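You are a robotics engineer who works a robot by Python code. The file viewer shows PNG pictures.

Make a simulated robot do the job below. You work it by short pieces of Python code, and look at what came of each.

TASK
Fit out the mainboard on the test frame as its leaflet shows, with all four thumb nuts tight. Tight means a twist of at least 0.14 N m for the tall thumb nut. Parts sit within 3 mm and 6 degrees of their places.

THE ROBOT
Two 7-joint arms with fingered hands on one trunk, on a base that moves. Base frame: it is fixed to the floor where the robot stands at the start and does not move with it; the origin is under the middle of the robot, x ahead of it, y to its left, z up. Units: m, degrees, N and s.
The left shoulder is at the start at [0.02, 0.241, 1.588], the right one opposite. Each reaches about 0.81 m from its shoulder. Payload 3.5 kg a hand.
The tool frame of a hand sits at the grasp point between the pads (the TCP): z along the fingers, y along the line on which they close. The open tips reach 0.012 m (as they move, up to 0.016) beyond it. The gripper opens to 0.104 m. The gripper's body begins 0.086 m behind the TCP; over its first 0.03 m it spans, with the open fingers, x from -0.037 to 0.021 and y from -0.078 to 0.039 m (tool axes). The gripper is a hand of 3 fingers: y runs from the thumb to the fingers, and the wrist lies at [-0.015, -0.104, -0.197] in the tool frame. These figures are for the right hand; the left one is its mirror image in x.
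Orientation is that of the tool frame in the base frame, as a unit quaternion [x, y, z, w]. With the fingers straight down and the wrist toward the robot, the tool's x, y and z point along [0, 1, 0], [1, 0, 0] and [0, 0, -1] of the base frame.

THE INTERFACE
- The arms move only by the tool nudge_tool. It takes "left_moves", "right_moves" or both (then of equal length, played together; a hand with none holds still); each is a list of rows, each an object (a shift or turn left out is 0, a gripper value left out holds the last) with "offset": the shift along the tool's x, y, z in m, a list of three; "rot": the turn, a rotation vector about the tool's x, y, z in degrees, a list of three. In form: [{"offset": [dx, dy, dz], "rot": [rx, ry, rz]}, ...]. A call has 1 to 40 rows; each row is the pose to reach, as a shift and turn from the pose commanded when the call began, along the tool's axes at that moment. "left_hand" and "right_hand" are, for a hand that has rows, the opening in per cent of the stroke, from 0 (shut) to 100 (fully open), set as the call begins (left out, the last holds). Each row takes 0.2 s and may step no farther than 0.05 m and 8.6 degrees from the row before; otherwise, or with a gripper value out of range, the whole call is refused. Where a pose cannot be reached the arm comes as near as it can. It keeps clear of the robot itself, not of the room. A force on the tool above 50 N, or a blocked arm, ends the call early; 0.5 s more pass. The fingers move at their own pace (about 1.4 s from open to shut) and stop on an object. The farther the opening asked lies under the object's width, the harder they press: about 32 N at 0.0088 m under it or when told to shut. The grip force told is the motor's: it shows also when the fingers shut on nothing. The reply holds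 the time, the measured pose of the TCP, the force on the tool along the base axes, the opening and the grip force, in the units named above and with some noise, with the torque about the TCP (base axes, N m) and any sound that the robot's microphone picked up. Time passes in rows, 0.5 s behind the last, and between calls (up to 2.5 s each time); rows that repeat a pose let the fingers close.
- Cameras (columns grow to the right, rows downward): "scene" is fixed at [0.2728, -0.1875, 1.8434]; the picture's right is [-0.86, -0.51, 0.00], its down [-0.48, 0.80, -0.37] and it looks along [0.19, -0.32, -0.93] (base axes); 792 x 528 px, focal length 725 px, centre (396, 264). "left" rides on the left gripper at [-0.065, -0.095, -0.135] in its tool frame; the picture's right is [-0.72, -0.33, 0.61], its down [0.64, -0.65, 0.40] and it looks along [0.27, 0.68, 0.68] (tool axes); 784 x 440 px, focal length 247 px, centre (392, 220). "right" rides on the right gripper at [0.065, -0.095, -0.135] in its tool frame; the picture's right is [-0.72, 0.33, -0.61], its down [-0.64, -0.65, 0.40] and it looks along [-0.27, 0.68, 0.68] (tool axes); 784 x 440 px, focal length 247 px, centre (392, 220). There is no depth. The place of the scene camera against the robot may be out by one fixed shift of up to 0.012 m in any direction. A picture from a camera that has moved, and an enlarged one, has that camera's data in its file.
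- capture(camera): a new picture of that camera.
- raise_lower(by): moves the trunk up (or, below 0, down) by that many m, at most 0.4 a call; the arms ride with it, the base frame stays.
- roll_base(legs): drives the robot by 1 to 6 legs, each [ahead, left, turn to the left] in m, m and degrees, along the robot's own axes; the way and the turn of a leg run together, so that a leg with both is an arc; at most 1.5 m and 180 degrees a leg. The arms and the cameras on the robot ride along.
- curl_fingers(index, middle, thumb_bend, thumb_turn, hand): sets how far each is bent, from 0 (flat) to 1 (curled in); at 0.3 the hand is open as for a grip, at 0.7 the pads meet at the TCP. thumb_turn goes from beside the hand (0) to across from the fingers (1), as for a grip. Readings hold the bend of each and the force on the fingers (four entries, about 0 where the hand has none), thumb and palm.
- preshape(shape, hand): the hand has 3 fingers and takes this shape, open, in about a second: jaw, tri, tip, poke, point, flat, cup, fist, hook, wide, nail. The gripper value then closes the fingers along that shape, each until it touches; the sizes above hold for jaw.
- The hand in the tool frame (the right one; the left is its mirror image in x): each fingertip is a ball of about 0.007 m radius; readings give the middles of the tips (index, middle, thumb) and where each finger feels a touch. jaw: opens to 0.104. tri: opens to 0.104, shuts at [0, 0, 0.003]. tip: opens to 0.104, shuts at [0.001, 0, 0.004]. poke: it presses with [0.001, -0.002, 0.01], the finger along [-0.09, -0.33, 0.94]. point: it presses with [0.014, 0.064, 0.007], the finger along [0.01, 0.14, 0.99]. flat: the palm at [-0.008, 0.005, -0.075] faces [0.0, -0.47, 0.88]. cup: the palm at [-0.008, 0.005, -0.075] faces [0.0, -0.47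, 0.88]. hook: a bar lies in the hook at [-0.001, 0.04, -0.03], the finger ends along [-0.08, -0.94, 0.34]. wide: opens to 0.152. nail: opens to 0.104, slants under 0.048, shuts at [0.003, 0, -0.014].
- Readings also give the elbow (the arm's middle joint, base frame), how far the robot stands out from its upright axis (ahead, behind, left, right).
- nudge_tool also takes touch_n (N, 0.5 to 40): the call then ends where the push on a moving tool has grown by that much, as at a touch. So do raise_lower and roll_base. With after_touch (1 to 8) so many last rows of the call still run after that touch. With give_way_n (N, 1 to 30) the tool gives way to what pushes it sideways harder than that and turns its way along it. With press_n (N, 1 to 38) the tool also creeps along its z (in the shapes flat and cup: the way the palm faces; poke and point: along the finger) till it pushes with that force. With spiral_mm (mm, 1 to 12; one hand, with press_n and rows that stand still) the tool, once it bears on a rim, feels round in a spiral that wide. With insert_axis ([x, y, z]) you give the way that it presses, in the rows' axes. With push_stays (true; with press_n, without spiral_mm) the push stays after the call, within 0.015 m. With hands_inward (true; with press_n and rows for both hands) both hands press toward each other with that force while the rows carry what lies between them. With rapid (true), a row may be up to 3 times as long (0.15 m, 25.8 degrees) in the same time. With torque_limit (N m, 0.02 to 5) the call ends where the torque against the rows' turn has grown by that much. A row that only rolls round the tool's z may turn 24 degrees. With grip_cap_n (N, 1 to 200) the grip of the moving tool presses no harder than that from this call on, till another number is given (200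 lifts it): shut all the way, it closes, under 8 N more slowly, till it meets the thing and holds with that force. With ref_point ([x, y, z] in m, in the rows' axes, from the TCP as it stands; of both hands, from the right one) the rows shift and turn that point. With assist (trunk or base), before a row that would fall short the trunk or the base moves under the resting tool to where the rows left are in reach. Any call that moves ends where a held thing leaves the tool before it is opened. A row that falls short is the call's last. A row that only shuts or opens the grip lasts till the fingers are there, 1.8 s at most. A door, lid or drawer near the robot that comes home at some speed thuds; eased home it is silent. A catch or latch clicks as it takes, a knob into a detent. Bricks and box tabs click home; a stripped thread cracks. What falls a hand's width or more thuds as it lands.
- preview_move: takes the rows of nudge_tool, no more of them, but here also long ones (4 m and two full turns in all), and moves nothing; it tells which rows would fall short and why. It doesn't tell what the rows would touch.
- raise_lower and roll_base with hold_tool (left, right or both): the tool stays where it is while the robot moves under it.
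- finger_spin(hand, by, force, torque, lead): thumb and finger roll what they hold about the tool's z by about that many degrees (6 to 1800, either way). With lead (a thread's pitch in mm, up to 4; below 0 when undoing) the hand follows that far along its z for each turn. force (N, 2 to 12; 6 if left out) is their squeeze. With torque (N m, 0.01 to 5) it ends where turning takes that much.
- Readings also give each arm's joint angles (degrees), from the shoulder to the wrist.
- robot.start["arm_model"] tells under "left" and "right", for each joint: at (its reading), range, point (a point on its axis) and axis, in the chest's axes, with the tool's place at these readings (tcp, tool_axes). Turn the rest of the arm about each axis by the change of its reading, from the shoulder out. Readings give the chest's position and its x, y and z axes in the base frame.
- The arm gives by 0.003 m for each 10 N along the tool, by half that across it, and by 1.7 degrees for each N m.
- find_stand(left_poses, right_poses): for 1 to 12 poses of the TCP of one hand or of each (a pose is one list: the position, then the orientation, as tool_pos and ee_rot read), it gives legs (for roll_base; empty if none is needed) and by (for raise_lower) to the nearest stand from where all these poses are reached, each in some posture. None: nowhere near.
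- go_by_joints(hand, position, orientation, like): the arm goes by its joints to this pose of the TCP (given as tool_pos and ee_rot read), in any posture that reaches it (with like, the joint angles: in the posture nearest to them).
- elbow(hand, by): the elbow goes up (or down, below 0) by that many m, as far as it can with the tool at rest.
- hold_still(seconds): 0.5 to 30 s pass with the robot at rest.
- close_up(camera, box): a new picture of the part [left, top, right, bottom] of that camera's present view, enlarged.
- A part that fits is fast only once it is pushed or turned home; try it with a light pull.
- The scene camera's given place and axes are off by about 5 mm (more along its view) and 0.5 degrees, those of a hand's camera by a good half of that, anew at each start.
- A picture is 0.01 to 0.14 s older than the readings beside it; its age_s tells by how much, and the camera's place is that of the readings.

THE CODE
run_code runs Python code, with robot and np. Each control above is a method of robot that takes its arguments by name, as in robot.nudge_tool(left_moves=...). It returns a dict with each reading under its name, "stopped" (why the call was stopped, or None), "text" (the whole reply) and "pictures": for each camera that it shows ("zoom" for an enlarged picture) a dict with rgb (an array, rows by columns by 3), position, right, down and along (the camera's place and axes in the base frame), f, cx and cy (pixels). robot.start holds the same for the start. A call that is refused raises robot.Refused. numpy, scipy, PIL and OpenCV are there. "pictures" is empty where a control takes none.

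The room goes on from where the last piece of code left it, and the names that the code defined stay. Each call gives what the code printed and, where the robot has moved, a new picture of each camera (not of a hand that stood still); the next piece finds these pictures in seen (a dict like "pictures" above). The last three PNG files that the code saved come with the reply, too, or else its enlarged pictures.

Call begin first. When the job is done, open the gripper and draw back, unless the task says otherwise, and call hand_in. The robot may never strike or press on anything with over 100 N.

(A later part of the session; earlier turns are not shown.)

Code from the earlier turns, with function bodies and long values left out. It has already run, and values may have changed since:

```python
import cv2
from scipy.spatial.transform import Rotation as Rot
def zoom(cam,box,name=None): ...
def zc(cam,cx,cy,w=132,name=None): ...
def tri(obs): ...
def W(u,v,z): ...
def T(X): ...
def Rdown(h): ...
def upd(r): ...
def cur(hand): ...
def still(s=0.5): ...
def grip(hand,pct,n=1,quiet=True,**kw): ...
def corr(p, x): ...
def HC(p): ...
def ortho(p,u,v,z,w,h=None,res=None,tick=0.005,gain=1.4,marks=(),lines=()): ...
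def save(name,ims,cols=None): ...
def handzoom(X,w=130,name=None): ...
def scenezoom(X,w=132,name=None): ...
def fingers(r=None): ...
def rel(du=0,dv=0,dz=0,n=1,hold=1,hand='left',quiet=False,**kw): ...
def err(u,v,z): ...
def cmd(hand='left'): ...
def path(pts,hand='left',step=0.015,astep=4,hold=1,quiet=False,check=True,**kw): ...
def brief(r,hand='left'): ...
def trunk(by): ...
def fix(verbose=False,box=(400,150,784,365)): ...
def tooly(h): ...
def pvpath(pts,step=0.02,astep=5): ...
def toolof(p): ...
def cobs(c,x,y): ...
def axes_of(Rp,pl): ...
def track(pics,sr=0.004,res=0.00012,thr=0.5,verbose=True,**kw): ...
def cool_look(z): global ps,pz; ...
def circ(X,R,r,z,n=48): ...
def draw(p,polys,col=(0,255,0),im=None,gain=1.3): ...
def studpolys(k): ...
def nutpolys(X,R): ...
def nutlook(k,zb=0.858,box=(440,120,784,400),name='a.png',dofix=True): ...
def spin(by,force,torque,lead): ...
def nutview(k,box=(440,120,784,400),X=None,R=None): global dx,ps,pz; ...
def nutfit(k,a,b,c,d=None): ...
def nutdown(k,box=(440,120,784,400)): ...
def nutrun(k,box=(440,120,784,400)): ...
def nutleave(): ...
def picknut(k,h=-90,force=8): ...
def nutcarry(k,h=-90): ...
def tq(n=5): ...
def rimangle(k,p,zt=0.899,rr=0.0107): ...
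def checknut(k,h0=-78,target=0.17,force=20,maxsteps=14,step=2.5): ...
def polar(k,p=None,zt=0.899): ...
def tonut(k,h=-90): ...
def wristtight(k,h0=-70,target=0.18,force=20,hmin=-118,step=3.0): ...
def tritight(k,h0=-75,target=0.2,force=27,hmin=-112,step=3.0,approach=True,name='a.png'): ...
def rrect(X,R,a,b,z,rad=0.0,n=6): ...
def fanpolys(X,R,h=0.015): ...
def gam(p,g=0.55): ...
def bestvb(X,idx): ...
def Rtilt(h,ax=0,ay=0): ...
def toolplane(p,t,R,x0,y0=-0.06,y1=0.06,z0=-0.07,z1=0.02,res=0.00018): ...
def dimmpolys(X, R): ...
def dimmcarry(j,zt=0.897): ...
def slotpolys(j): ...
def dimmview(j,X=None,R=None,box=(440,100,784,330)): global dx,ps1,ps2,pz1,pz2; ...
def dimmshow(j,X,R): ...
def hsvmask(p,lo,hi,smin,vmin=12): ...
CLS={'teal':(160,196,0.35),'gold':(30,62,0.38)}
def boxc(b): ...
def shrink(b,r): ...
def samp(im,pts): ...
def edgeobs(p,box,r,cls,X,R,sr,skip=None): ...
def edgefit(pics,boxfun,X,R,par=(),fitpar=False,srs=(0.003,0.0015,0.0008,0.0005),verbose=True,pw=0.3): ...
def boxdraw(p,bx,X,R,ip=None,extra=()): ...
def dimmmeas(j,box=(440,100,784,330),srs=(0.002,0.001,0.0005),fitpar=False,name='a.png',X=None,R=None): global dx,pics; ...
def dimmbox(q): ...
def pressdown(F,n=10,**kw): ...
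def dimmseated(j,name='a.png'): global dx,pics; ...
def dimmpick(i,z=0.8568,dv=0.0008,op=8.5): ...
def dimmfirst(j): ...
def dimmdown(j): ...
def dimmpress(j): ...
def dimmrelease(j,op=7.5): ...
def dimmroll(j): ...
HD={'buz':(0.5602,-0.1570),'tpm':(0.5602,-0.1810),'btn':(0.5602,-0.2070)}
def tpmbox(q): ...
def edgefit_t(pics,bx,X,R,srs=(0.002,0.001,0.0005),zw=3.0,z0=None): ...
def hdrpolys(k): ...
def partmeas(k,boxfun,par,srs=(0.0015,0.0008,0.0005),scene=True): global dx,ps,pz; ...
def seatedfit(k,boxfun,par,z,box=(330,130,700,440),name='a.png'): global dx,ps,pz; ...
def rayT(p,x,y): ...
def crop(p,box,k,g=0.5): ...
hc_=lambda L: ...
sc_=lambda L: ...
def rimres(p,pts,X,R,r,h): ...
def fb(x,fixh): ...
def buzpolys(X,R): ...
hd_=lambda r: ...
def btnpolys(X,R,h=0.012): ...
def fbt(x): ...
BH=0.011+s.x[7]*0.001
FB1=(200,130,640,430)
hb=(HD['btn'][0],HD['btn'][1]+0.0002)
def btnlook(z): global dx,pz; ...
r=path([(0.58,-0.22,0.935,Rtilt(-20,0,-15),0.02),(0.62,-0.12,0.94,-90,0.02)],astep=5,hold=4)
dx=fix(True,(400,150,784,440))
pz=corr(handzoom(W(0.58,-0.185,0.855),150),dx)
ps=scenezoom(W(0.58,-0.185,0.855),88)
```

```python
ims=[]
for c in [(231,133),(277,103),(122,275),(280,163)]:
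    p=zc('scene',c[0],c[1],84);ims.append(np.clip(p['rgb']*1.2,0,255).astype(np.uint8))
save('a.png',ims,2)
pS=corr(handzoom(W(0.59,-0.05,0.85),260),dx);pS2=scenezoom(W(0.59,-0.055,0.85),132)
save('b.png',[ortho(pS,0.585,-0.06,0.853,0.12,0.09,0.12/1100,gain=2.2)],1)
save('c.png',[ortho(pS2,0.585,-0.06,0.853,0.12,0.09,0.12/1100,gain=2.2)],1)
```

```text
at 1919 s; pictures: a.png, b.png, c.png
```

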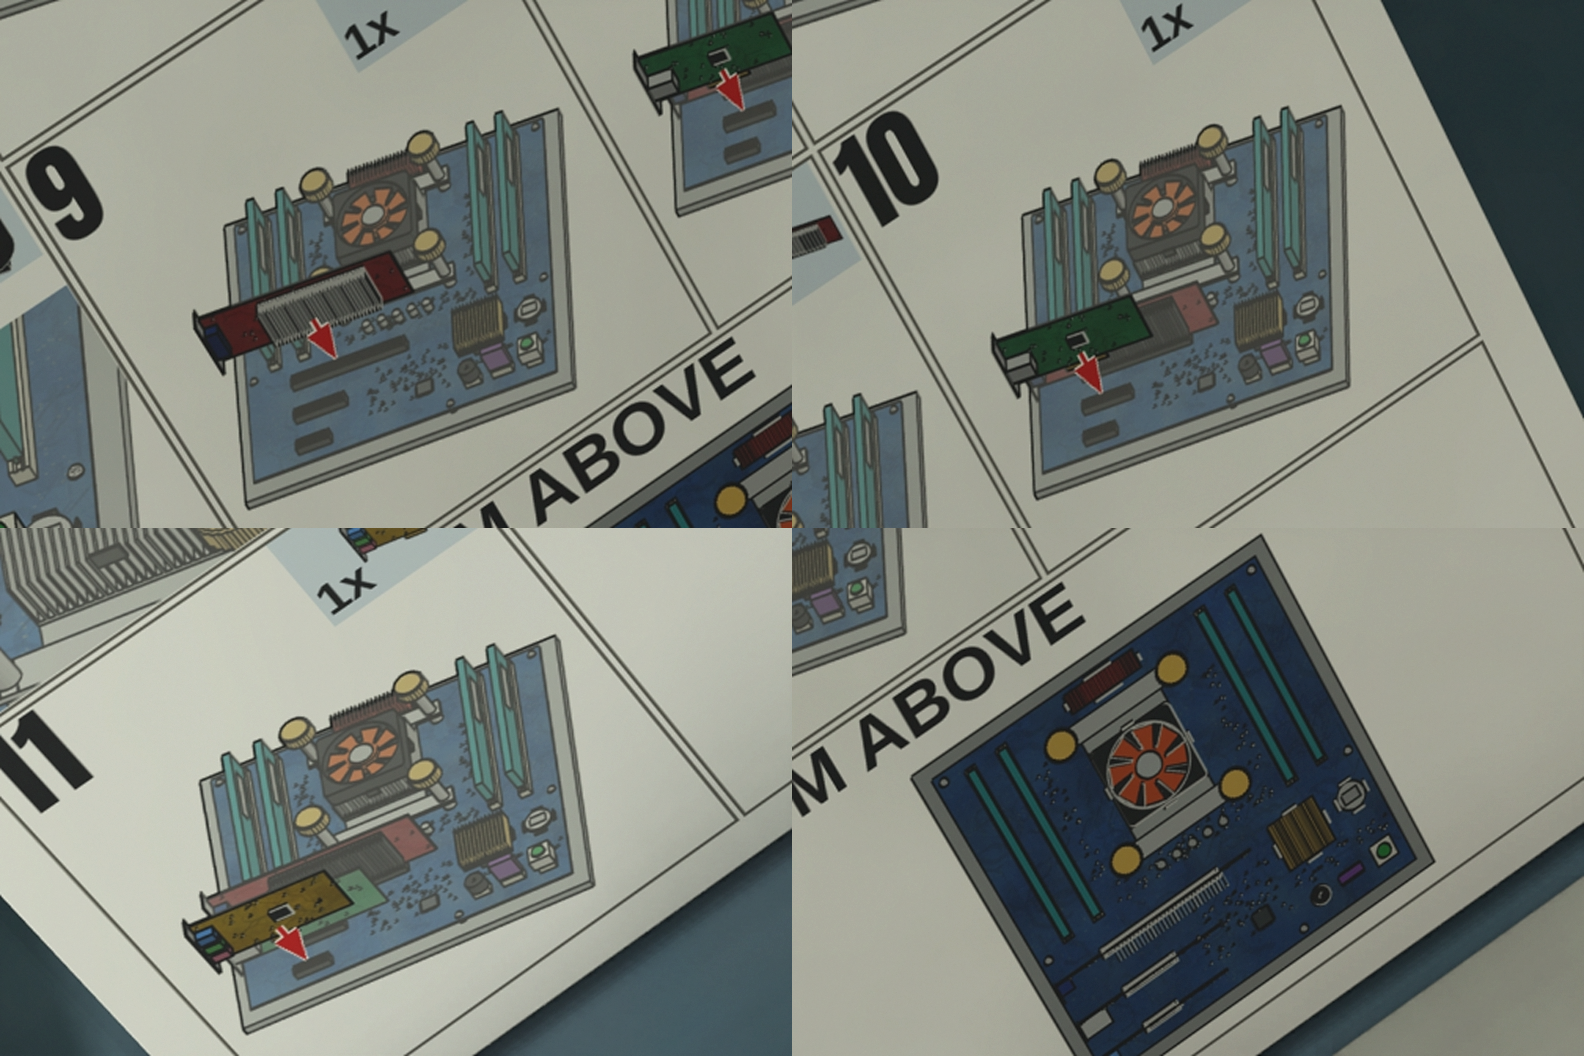

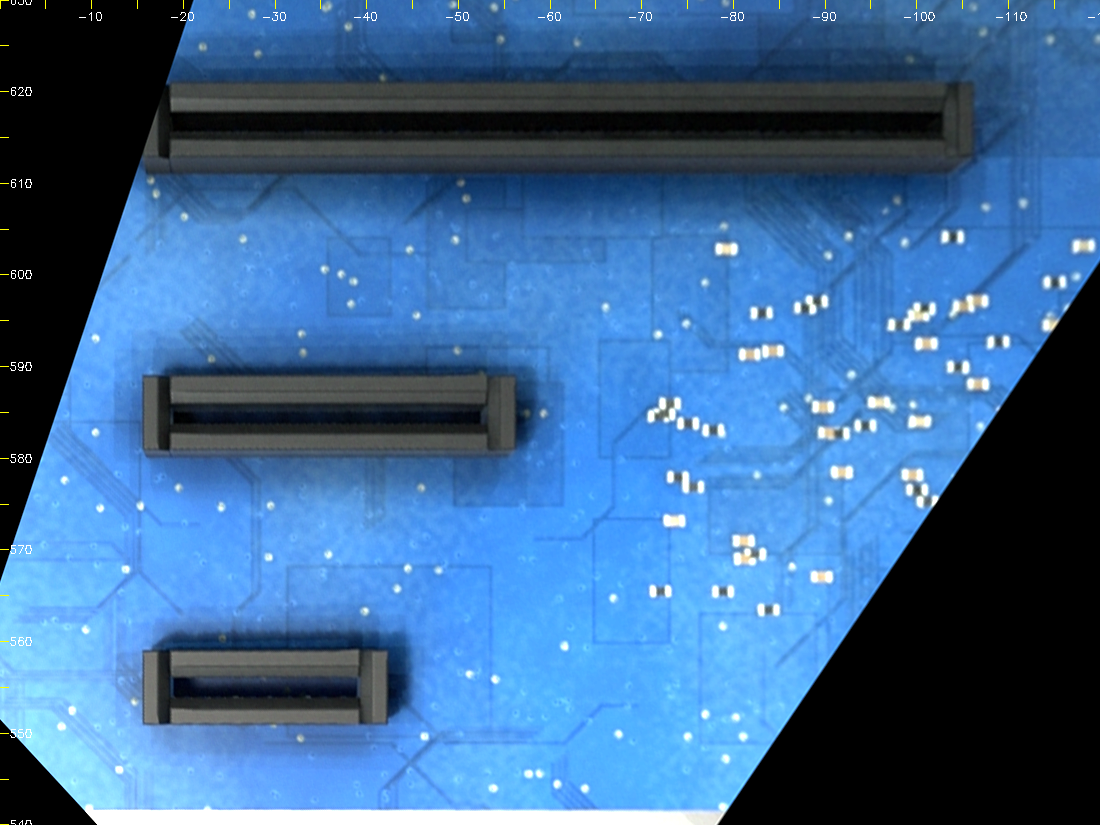

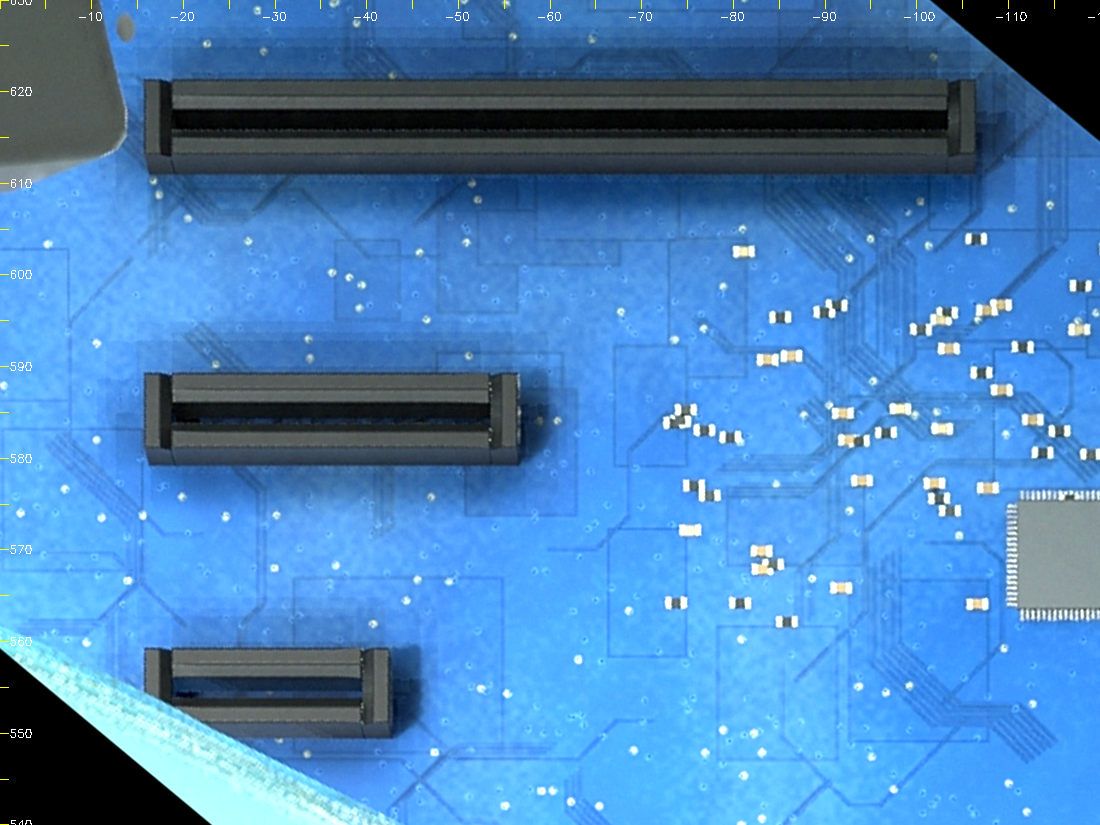

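```python
SL={'red':(0.6171,-0.0610,0.0845),'green':(0.5851,-0.0360,0.0345),'yellow':(0.5551,-0.0290,0.0205)}
cS=scenezoom(W(0.803,-0.49,0.86),150)
save('a.png',[cv2.resize(np.clip(gam(cS,0.7)['rgb'],0,255).astype(np.uint8),None,fx=2,fy=2,interpolation=cv2.INTER_CUBIC)],1)
save('b.png',[ortho(gam(cS,0.7),0.803,-0.5,0.885,0.19,0.14,0.19/1400,gain=1.2)],1)
```

```text
at 1919 s; pictures: a.png, b.png
```

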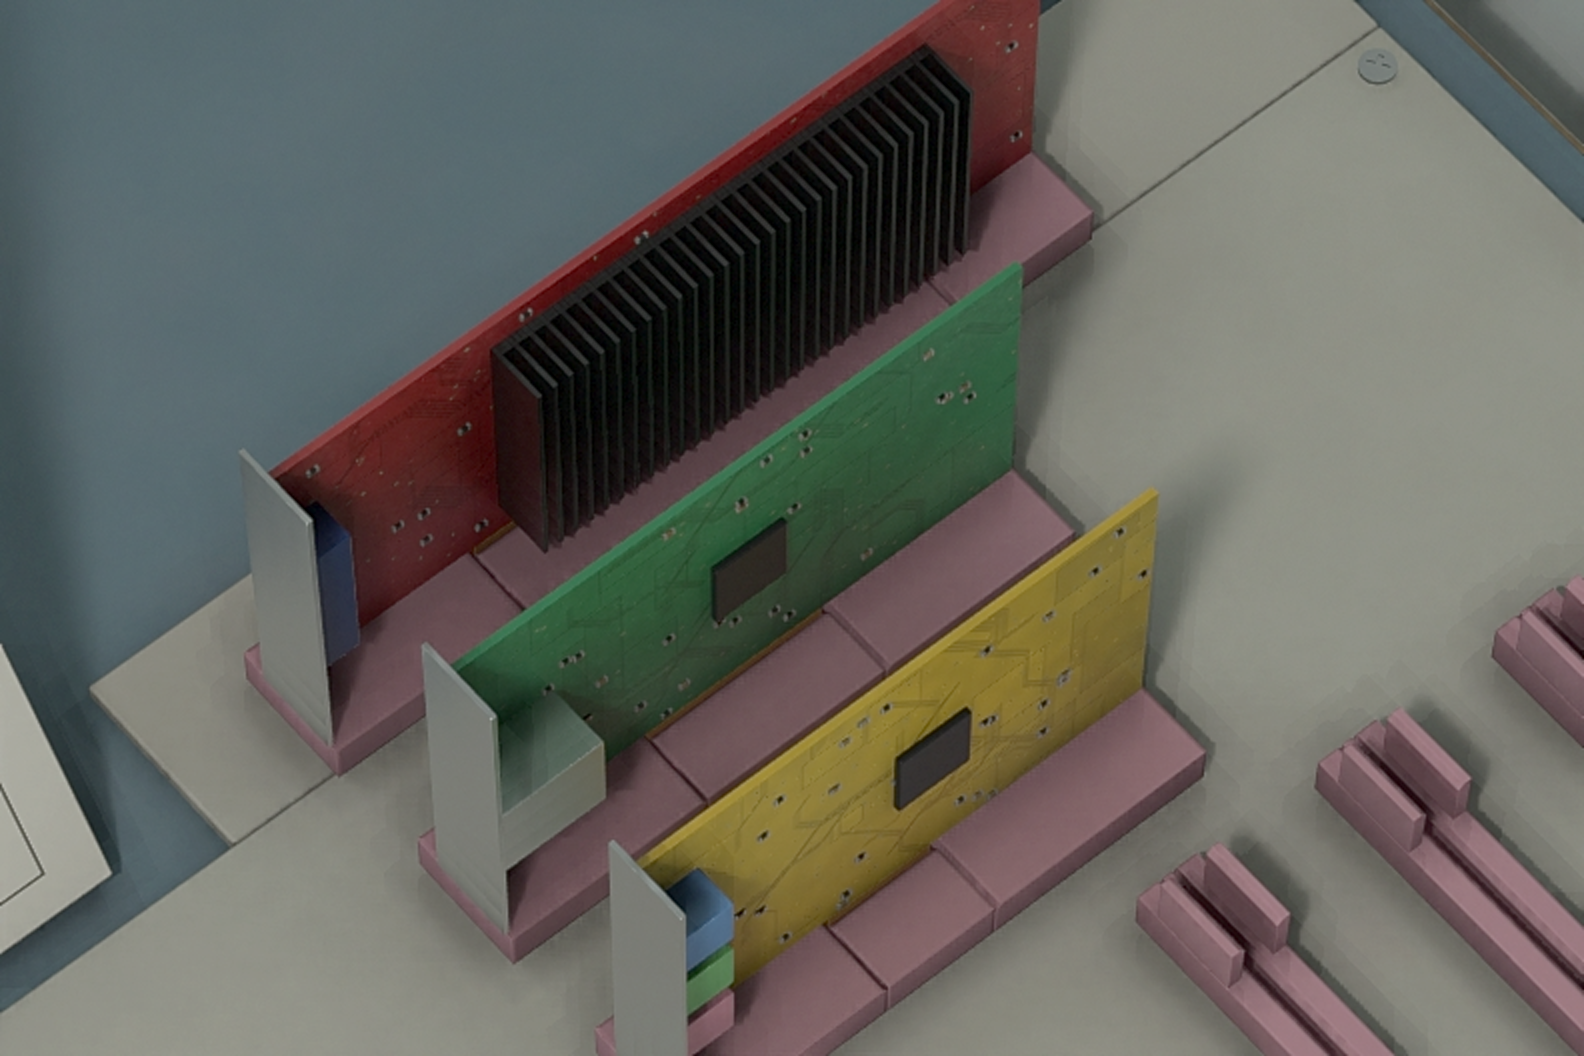

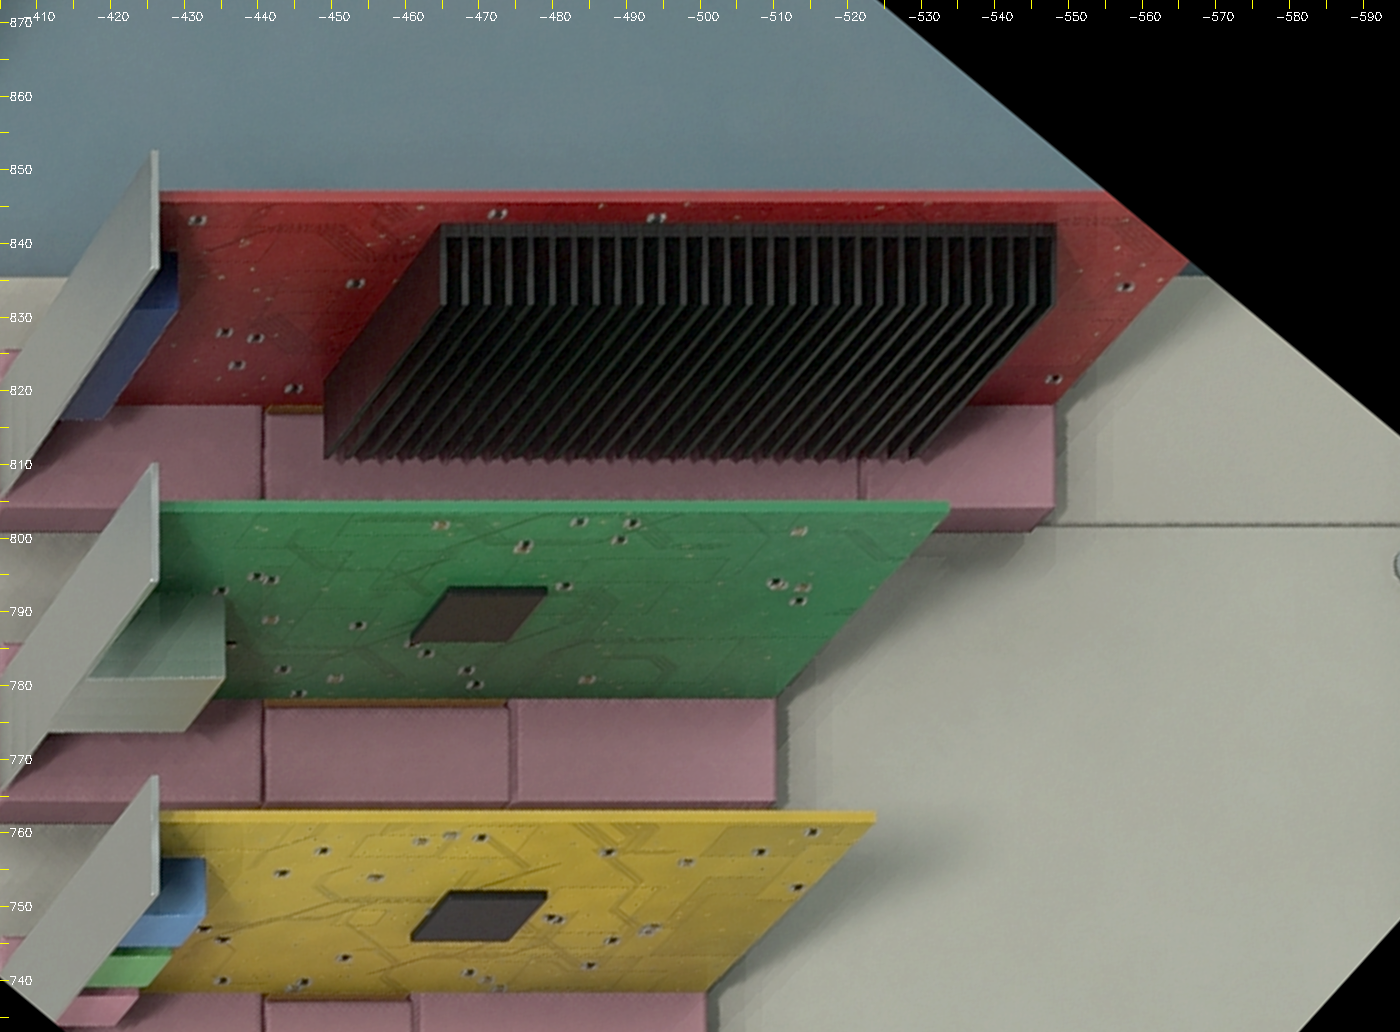

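```python
r=path([(0.63,-0.22,0.96,-45,0.02),(0.66,-0.36,0.96,0,0.02)],astep=5,hold=1)
r=upd(robot.preshape(shape='tri',hand='left'));r=grip('left',24,4);fingers()
trunk(-0.08)
r=still(0.5)
cH1=handzoom(W(0.80,-0.49,0.86),200)
save('a.png',[cv2.resize(np.clip(gam(cH1,0.6)['rgb'],0,255).astype(np.uint8),None,fx=2,fy=2,interpolation=cv2.INTER_CUBIC)],1)
pvpath([(0.84,-0.50,0.94,0),(0.84,-0.50,0.875,0)])
```

```text
L t1923 [ 0.6592 -0.3592  0.961 ] hd 0.02 zax [-0.1  0.2] F [ 0.4 -0.3 -0.2] Tq [0.02 0.01 0.03] op 0.0237 gf 0.0  
   tips [[-0.008, 0.0191, 0.0038], [0.0085, 0.0196, 0.004], [0.0003, -0.0196, 0.0025]] ff [0.0, 0.0, 0.1, 0.1, 0.1, 0.0] []
L t1928 [ 0.6608 -0.3584  0.962 ] hd -0.14 zax [-0.1  0.1] F [ 0.2 -0.9  0. ] Tq [-0.01 -0.03 -0.01] op 0.0235 gf 0.1  
chest [0.1469, -0.3703, 1.2731] Relbow [ 0.1226 -0.5302  0.9688] Lelbow [ 0.487  -0.1293  0.99  ] [21.7, 6.7, -36.9, 124.4, -19.0, -115.4, 52.1]
16 every row is in reach
at 1929 s; pictures: scene, right, left, a.png
```

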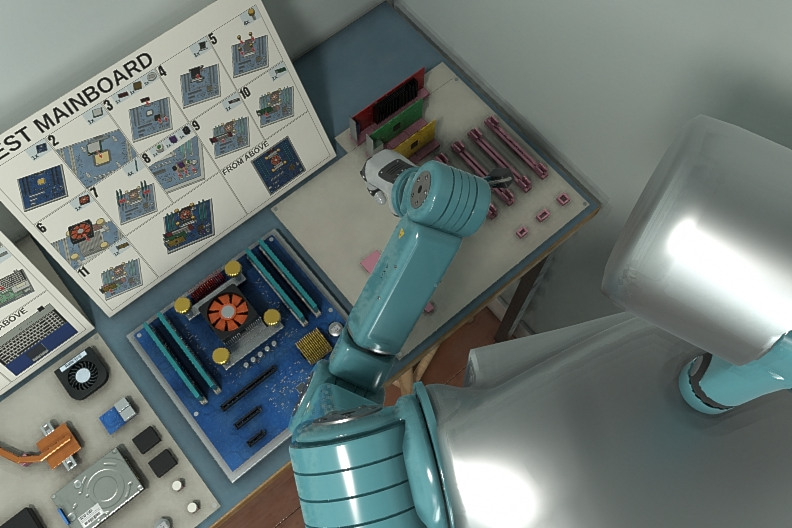

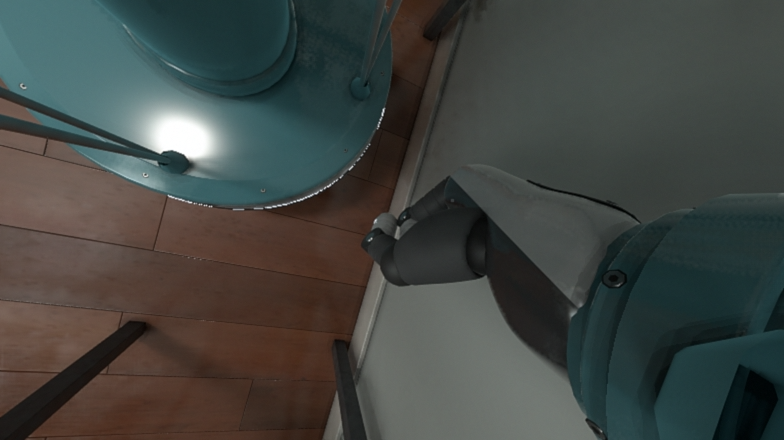

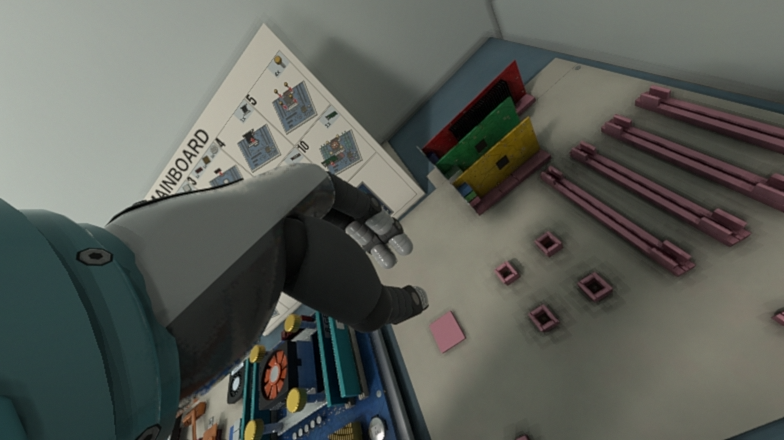

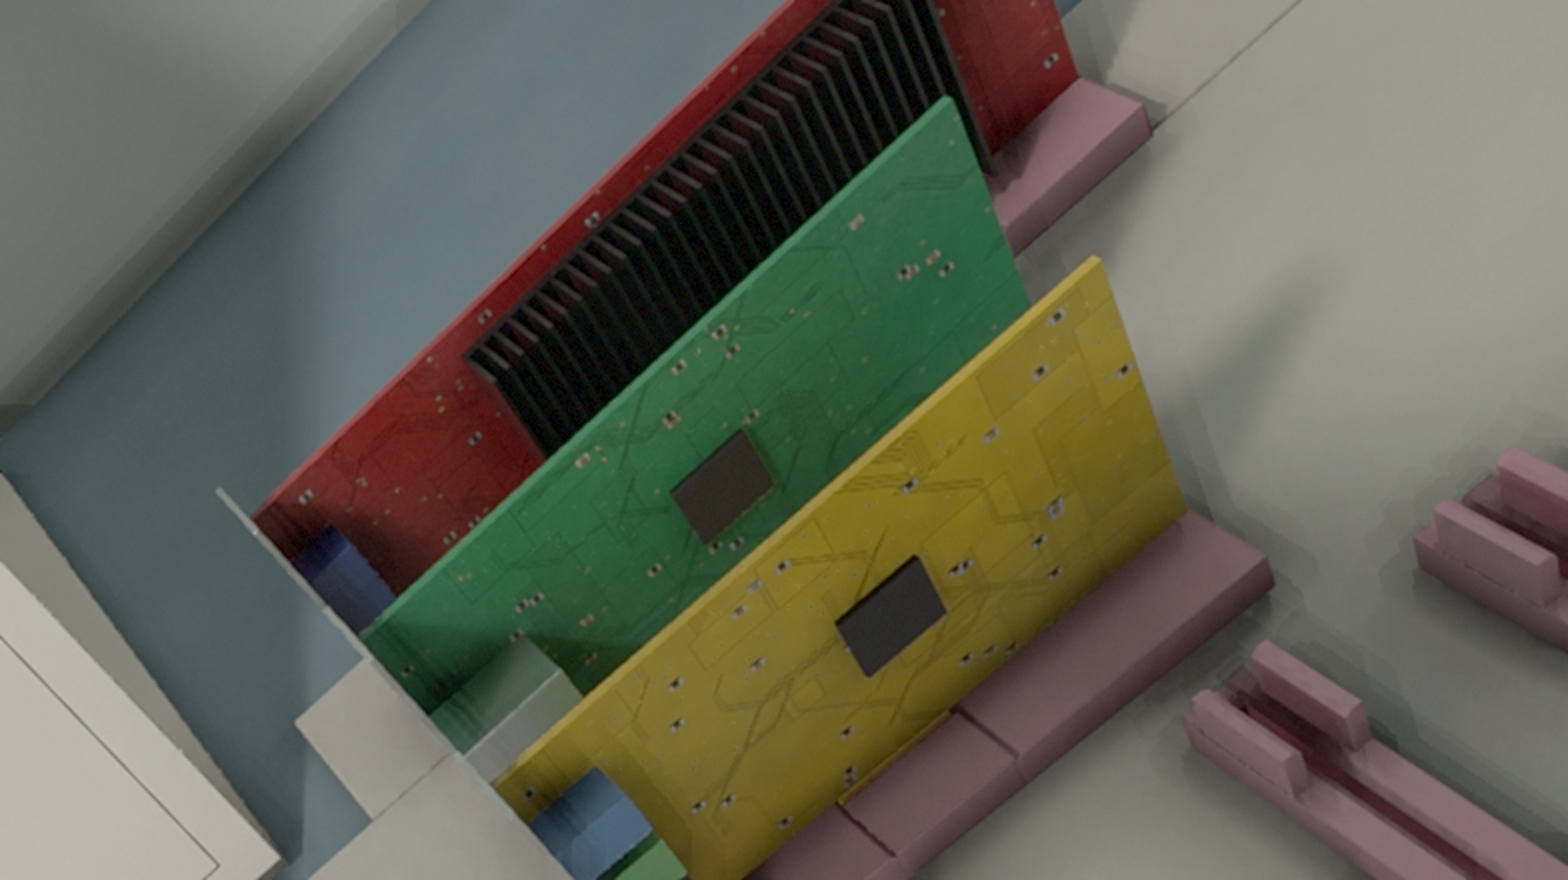

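```python
dx=fix(True,(200,290,460,440));cH1=corr(cH1,dx)
pairs={'gTR':((1023,270),(955,101)),'yTR':((1159,494),(1102,261)),'rA':((312,470),(305,497)),'rB':((526,314),(485,316)),'rC':((642,237),(592,218)),'rD':((1017,135),(1050,61)),
'g1':((928,353),(856,222)),'g2':((548,689),(516,636)),'y1':((1120,532),(1057,316)),'y2':((785,937),(785,822)),'yBR':((1144,688),(1186,511)),'rBR':((1031,153),(1079,78)),'yTabL':((831,925),(841,805)),'yTabR':((936,846),(952,711)),'rHS':((493,351),(463,357)),'rBrk':((243,451),(218,489))}
for k,(a,b) in pairs.items():
    X,res=tri([(cS,a[0]/2,a[1]/2),(cH1,b[0]/2,b[1]/2)]);print(k,np.round(T(X)*1000,1),res)
r=upd(robot.elbow(hand='left',by=0.10));brief(r);print(T(np.array(r['left_elbow'])),r['left_joint angles'])
```

```text
localize n 34 res 0.041 mm true-read TCP mm [-1.25 -0.83 -0.12] rot [-0.03 -0.19  0.04]
gTR [ 802.4 -533.   886.5] [0.14 0.14]
yTR [ 760.7 -523.1  886.5] [0.06 0.06]
rA [ 844.1 -432.3  883.4] [0.14 0.14]
rB [ 844.3 -472.7  884.6] [0.06 0.06]
rC [ 843.9 -494.6  884.2] [0.03 0.03]
rD [ 844.2 -569.2  841.2] [0.16 0.16]
g1 [ 802.5 -514.7  882.2] [0.15 0.15]
g2 [ 802.  -441.8  866. ] [0.19 0.19]
y1 [ 760.3 -515.4  884.5] [0.03 0.03]
y2 [ 760.2 -452.3  837.7] [0.12 0.12]
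yBR [ 759.4 -522.2  835.2] [0.24 0.24]
rBR [ 844.1 -572.5  833.8] [0.03 0.03]
yTabL [ 759.1 -460.3  833.6] [0.23 0.23]
yTabR [ 759.2 -481.   833.9] [0.19 0.19]
rHS [ 843.9 -466.1  881.8] [0.03 0.03]
rBrk [ 846.5 -422.3  895.6] [0.05 0.05]
L t1929 [ 0.66   -0.3595  0.9606] hd -0.14 zax [-0.   0.2] F [-0.  -0.5  0.3] Tq [-0.02  0.   -0.01] op 0.0235 gf 0.0  ['left hand out of reach, approached as far as the arm can: row 1']
[ 0.4881 -0.1298  0.9888] [21.7, 6.8, -37.0, 124.4, -19.0, -115.3, 52.2]
at 1929 s; pictures: scene, 3818_zoom.png
```

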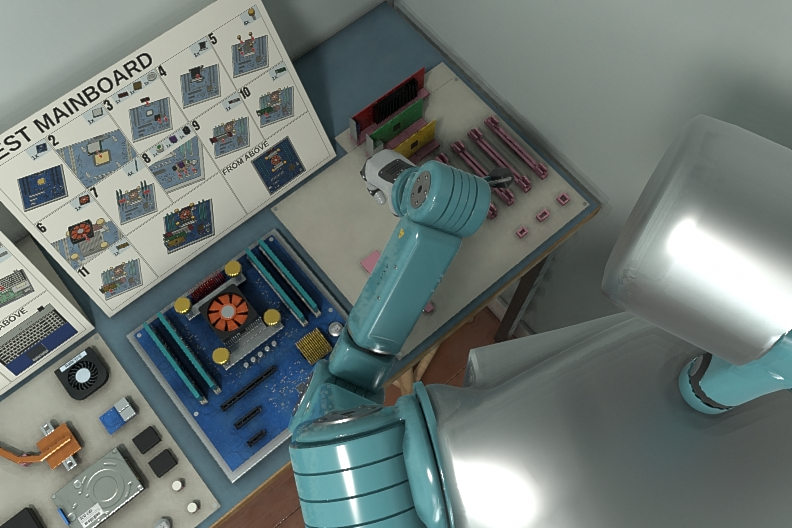

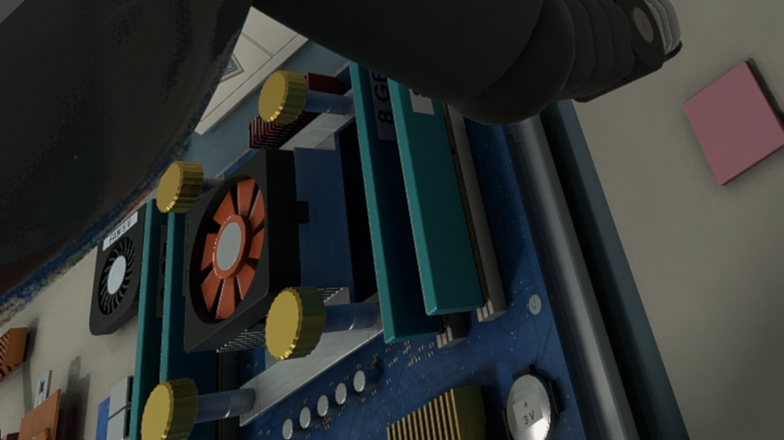

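```python
def pvone(u,v,z,R):
    p0,R0=cmd();R=Rdown(R) if np.isscalar(R) else R
    row={'offset':[float(x) for x in R0.T@(W(u,v,z)-p0)],'rot':[float(x) for x in Rot.from_matrix(R0.T@R).as_rotvec(degrees=True)]}
    print((u,v,z),robot.preview_move(left_moves=[row])['text'].split('\n')[0][:400])
for k,(u,v,L) in SL.items():
    pvone(u,v,0.90,0);pvone(u,v,0.96,0)
def pose(u,v,z,R):
    R=Rdown(R) if np.isscalar(R) else R
    return [float(x) for x in W(u,v,z)]+[float(x) for x in Rot.from_matrix(R).as_quat()]
for k,(u,v,L) in SL.items():
    print(k,robot.find_stand(left_poses=[pose(u,v,0.895,0),pose(u,v,0.96,0)])['text'][:300])
print([ (j['range']) for j in robot.start['arm_model']['left']['joints']] if 'joints' in robot.start['arm_model']['left'] else robot.start['arm_model']['left'])
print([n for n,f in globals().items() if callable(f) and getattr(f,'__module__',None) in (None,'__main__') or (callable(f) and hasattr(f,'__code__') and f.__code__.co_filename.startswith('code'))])
```

```text
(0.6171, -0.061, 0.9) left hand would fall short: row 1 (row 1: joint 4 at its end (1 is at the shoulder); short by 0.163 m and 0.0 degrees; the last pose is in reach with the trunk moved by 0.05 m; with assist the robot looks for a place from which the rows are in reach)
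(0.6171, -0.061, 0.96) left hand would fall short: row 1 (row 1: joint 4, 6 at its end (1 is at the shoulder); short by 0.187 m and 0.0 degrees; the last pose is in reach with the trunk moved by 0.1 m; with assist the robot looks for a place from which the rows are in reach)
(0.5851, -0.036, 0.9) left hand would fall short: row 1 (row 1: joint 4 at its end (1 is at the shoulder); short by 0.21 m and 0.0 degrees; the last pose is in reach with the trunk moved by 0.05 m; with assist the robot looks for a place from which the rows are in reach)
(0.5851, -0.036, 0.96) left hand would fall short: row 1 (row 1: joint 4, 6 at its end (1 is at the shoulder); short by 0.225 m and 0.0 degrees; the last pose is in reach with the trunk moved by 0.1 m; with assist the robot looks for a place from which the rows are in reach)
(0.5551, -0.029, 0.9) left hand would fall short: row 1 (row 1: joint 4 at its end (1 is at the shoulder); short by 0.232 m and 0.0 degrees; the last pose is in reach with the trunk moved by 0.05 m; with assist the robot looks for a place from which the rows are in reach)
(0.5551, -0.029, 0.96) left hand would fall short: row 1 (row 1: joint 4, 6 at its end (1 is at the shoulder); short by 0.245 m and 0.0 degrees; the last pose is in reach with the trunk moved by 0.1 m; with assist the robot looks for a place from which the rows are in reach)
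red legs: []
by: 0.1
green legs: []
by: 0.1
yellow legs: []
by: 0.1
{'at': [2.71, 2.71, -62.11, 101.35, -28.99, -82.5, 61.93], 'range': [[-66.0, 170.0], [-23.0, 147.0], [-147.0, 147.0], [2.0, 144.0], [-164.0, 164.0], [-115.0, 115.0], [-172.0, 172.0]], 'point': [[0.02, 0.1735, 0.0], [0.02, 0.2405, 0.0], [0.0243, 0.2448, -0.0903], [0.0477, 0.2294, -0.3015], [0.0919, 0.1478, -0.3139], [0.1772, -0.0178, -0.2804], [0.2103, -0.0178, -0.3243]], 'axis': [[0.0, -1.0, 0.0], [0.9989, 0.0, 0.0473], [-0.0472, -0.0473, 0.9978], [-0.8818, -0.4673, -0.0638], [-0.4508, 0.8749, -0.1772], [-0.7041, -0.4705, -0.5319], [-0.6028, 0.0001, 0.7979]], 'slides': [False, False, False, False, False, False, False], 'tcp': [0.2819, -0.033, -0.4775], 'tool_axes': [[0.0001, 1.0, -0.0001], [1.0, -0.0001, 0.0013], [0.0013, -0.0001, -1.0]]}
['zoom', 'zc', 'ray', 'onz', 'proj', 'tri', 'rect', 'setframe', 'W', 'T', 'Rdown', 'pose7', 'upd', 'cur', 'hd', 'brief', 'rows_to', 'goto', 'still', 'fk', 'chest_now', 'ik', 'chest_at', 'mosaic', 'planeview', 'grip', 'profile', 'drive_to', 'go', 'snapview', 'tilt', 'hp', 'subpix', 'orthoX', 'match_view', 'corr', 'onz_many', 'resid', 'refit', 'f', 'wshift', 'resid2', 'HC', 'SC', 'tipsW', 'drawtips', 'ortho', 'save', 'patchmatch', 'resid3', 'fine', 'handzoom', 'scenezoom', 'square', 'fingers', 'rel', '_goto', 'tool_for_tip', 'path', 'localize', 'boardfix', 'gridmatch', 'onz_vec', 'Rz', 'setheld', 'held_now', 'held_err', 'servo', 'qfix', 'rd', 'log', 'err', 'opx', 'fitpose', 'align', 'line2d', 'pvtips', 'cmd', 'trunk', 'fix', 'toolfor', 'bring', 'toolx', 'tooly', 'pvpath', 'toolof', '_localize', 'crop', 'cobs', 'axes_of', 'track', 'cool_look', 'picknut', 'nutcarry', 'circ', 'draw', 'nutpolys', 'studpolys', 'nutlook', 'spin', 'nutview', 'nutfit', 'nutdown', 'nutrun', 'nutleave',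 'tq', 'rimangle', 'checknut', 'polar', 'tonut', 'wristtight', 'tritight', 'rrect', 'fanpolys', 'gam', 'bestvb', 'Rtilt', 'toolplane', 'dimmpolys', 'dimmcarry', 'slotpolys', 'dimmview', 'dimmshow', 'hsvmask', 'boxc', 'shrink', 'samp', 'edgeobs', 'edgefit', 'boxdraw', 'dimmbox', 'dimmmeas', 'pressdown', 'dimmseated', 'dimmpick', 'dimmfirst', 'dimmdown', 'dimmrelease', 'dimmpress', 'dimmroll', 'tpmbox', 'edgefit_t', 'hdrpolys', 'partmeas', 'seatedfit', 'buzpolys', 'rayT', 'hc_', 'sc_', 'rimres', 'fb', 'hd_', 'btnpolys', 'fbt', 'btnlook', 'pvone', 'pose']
at 1929 s; pictures: scene
```

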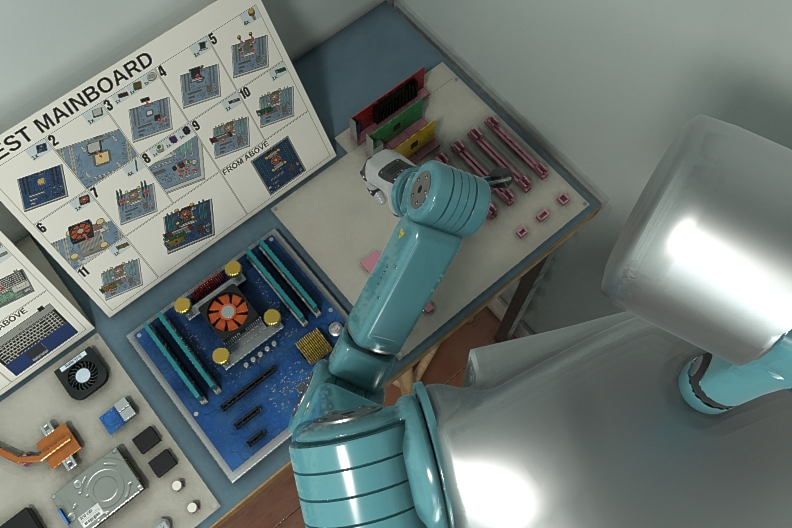

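```python
def elb(r): print('   elbow',T(np.array(r['left_elbow'])),r['left_joint angles'],'chest z',r['chest position'][2])
r=grip('left',19,3)
r=path([(0.72,-0.41,0.95,0,0.015)],hold=1);elb(r)
assert r['left_elbow'][2]>0.98
r=path([(0.78,-0.46,0.94,0,0.015)],hold=1);elb(r)
assert r['left_elbow'][2]>0.98
r=path([(0.84,-0.503,0.925,0,0.015)],hold=3);elb(r);fingers()
```

```text
L t1932 [ 0.7201 -0.4106  0.9495] hd -0.14 zax [-0.   0.2] F [ 0.4 -0.7 -0.6] Tq [ 0.05 -0.03 -0.04] op 0.0193 gf 0.0  
   elbow [ 0.5172 -0.1717  1.012 ] [30.4, 1.6, -34.1, 105.2, -16.7, -105.9, 52.3] chest z 1.2731
L t1934 [ 0.7792 -0.4594  0.9403] hd -0.14 zax [-0.   0.2] F [ 0.4 -1.3 -0.5] Tq [-0.04 -0.    0.04] op 0.0193 gf 0.1  
   elbow [ 0.5523 -0.2078  1.0493] [42.5, -1.4, -35.1, 82.5, -11.6, -95.5, 56.3] chest z 1.273
L t1936 [ 0.8371 -0.503   0.926 ] hd -0.14 zax [-0.   0.2] F [ 0.2  0.3 -0.2] Tq [0.   0.   0.01] op 0.0193 gf 0.1  
   elbow [ 0.5935 -0.2417  1.1116] [59.2, -3.2, -45.7, 52.3, 1.2, -80.0, 64.4] chest z 1.273
   tips [[-0.0083, 0.0157, 0.0037], [0.0088, 0.017, 0.0041], [0.0002, -0.0183, 0.0027]] ff [0.1, 0.0, 0.1, 0.0, 0.0, 0.0] []
at 1936 s; pictures: scene, left
```

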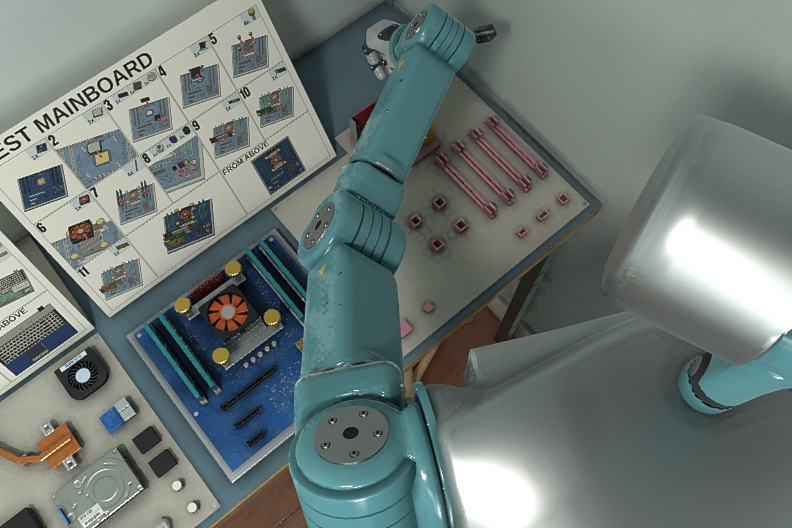

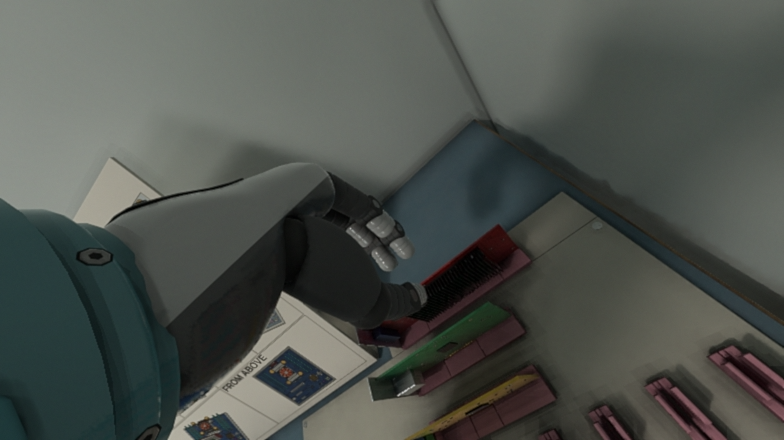

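```python
r=still(0.5)
cH2=HC(zoom('left',(340,200,620,440)))
CD={'red':dict(u=0.8449,Lt=0.084,L=0.150),'green':dict(u=0.8031,Lt=0.034,L=0.110),'yellow':dict(u=0.7610,Lt=0.020,L=0.100)}
for k,c in CD.items(): c['v']=-0.4607-c['Lt']/2;c['H']=0.0525;c['a']=0.038;c['z']=0.834
def rectV(X,R,du,v0,v1,z0,z1): return np.array([X+R@W(du,v,z) for v,z in ((v0,z0),(v1,z0),(v1,z1),(v0,z1))])
def cardpolys(k,X,R):
    c=CD[k];vl=c['Lt']/2+c['a'];vr=vl-c['L']
    P=[rectV(X,R,-0.0008,vl,vr,0,c['H']),np.array([X+R@W(du,v,c['H']) for du,v in ((-0.0008,vl),(0.0008,vl),(0.0008,vr),(-0.0008,vr))]),rectV(X,R,-0.0008,c['Lt']/2,-c['Lt']/2,0,-c.get('ht',0.006))]
    return P
polys=sum([cardpolys(k,W(c['u'],c['v'],c['z']),np.eye(3)) for k,c in CD.items()],[])
up=lambda im,k=2:cv2.resize(im,None,fx=k,fy=k,interpolation=cv2.INTER_CUBIC)
save('a.png',[up(draw(gam(cH2,0.6),polys,(0,255,255),gain=1))],1)
save('b.png',[draw(gam(cH1,0.6),polys,(0,255,255),gain=1),draw(gam(cS,0.7),polys,(0,255,255),gain=1)],2)
```

```text
at 1936 s; pictures: scene, a.png, b.png
```

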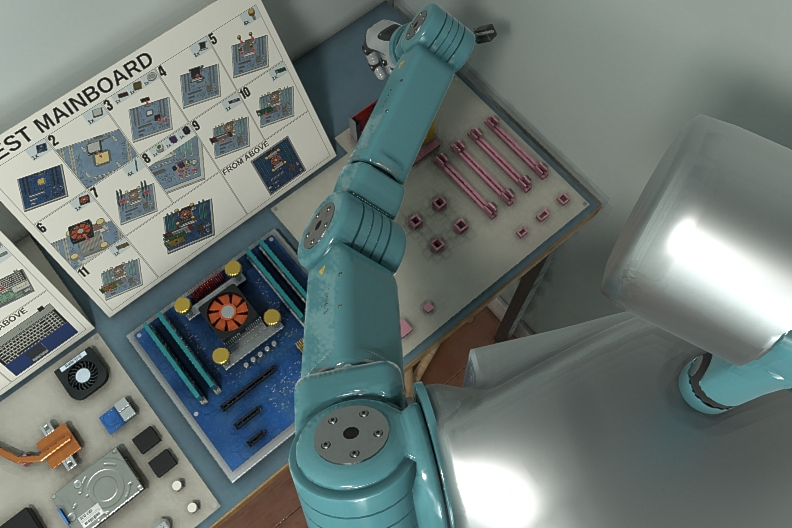

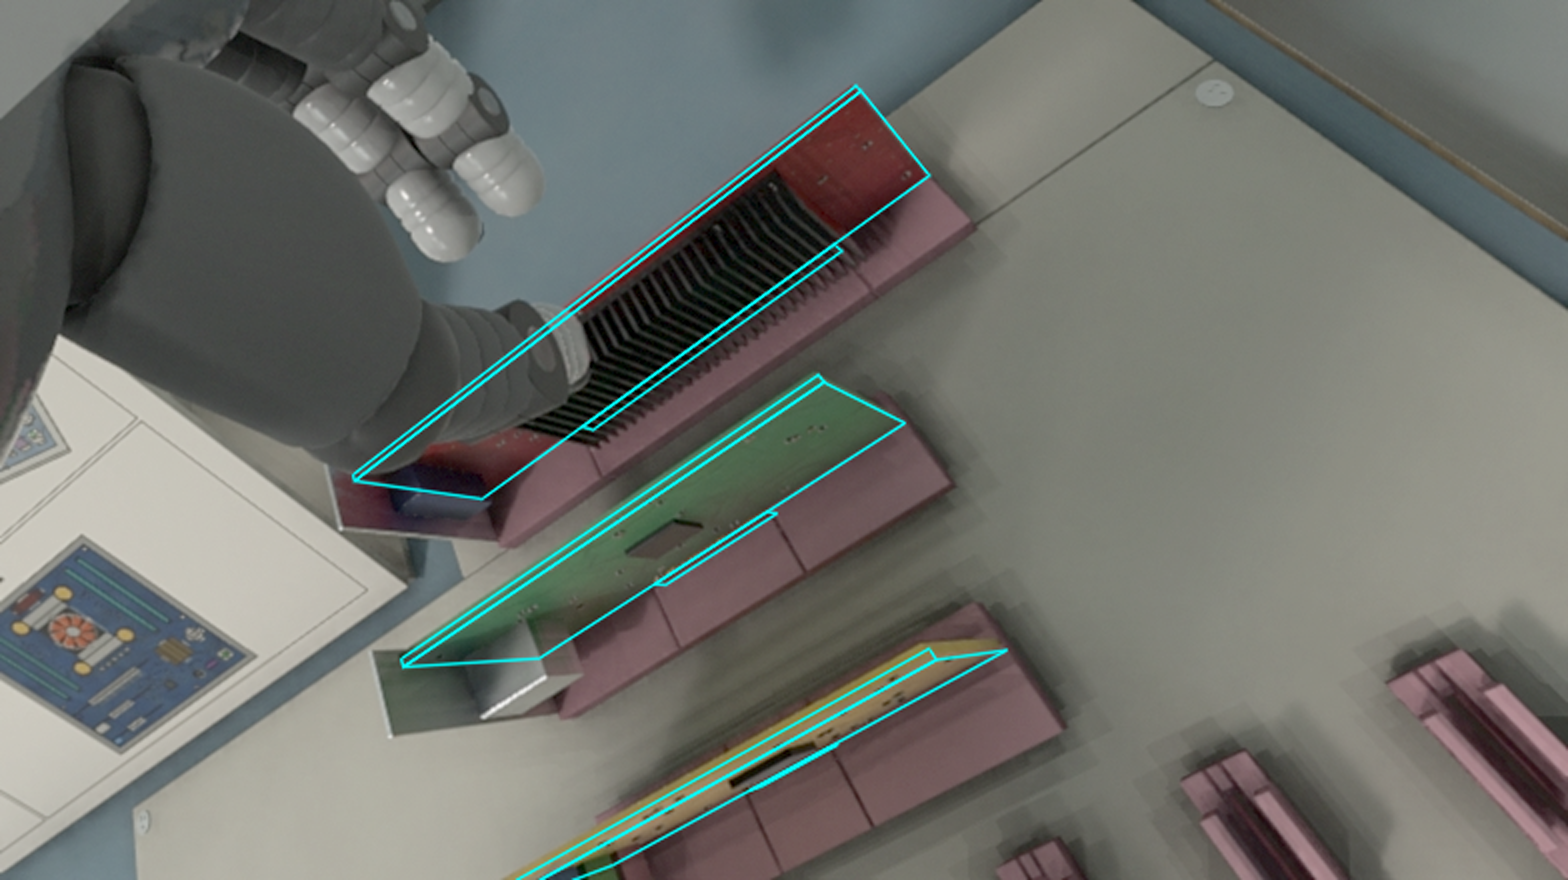

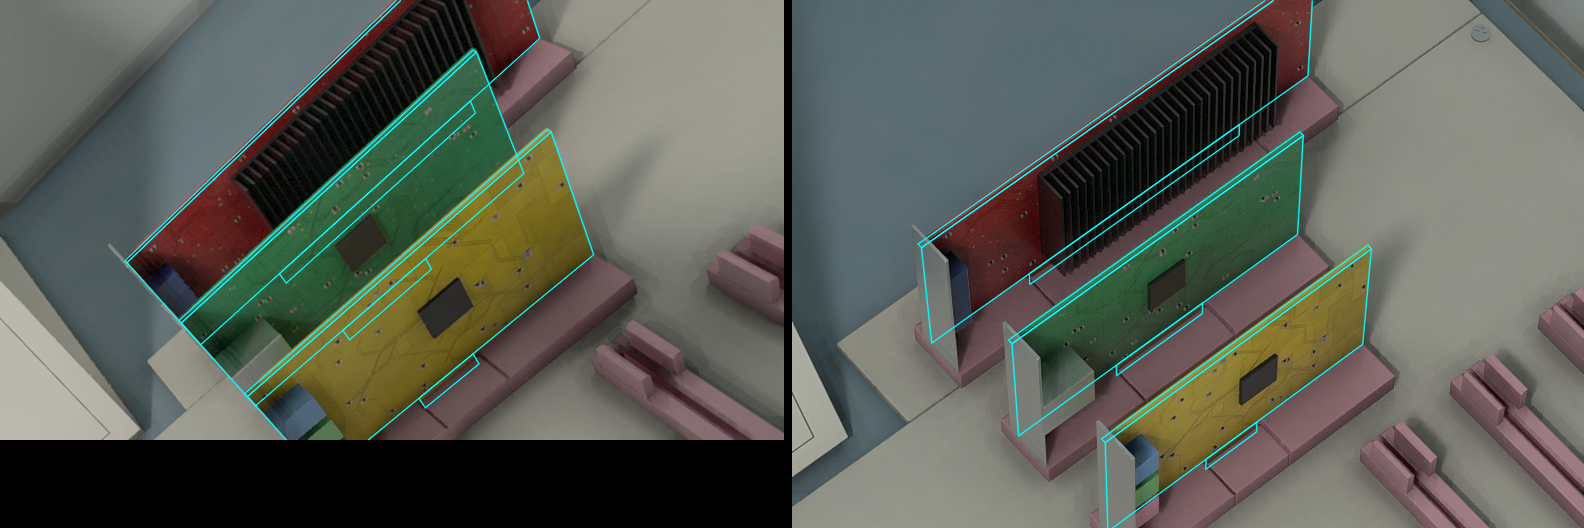

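```python
print('cmd',T(cmd()[0]),'cur',T(cur('left')[0]),'cam-tool',T(toolof(cH2)[0]))
CLS['red']=(340,15,0.4);CLS['green']=(115,165,0.3);CLS['yellow']=(38,62,0.5)
def hspolys(X,R):
    v0,v1=0.0366,-0.0474
    return [np.array([X+R@W(du,v,0.0478) for du,v in ((-0.0008,v0),(-0.0118,v0),(-0.0118,v1),(-0.0008,v1))]),rectV(X,R,-0.0118,v0,v1,0.0478,0.0085)]
r=path([(0.8425,-0.503,0.905,0,0.005)],hold=4,touch_n=3);print('cmd',T(cmd()[0]))
c=CD['red'];Xr=W(c['u'],c['v'],c['z'])
cH3=HC(zoom('left',(340,200,580,380)))
polys=sum([cardpolys(k,W(c['u'],c['v'],c['z']),np.eye(3)) for k,c in CD.items()],[])+hspolys(Xr,np.eye(3))
print(T(toolof(cH3)[0]))
save('a.png',[up(draw(gam(cH3,0.55),polys,(0,255,255),gain=1))],1)
```

```text
cmd [ 0.8398 -0.5031  0.9248] cur [ 0.837  -0.5028  0.926 ] cam-tool [ 0.8385 -0.5015  0.9255]
L t1938 [ 0.8428 -0.5044  0.9064] hd -0.14 zax [-0.   0.2] F [0.3 0.2 0.4] Tq [ 0.01 -0.01  0.  ] op 0.0193 gf 0.1  
cmd [ 0.8426 -0.5029  0.9048]
[ 0.841  -0.5032  0.9065]
at 1938 s; pictures: scene, left, a.png
```

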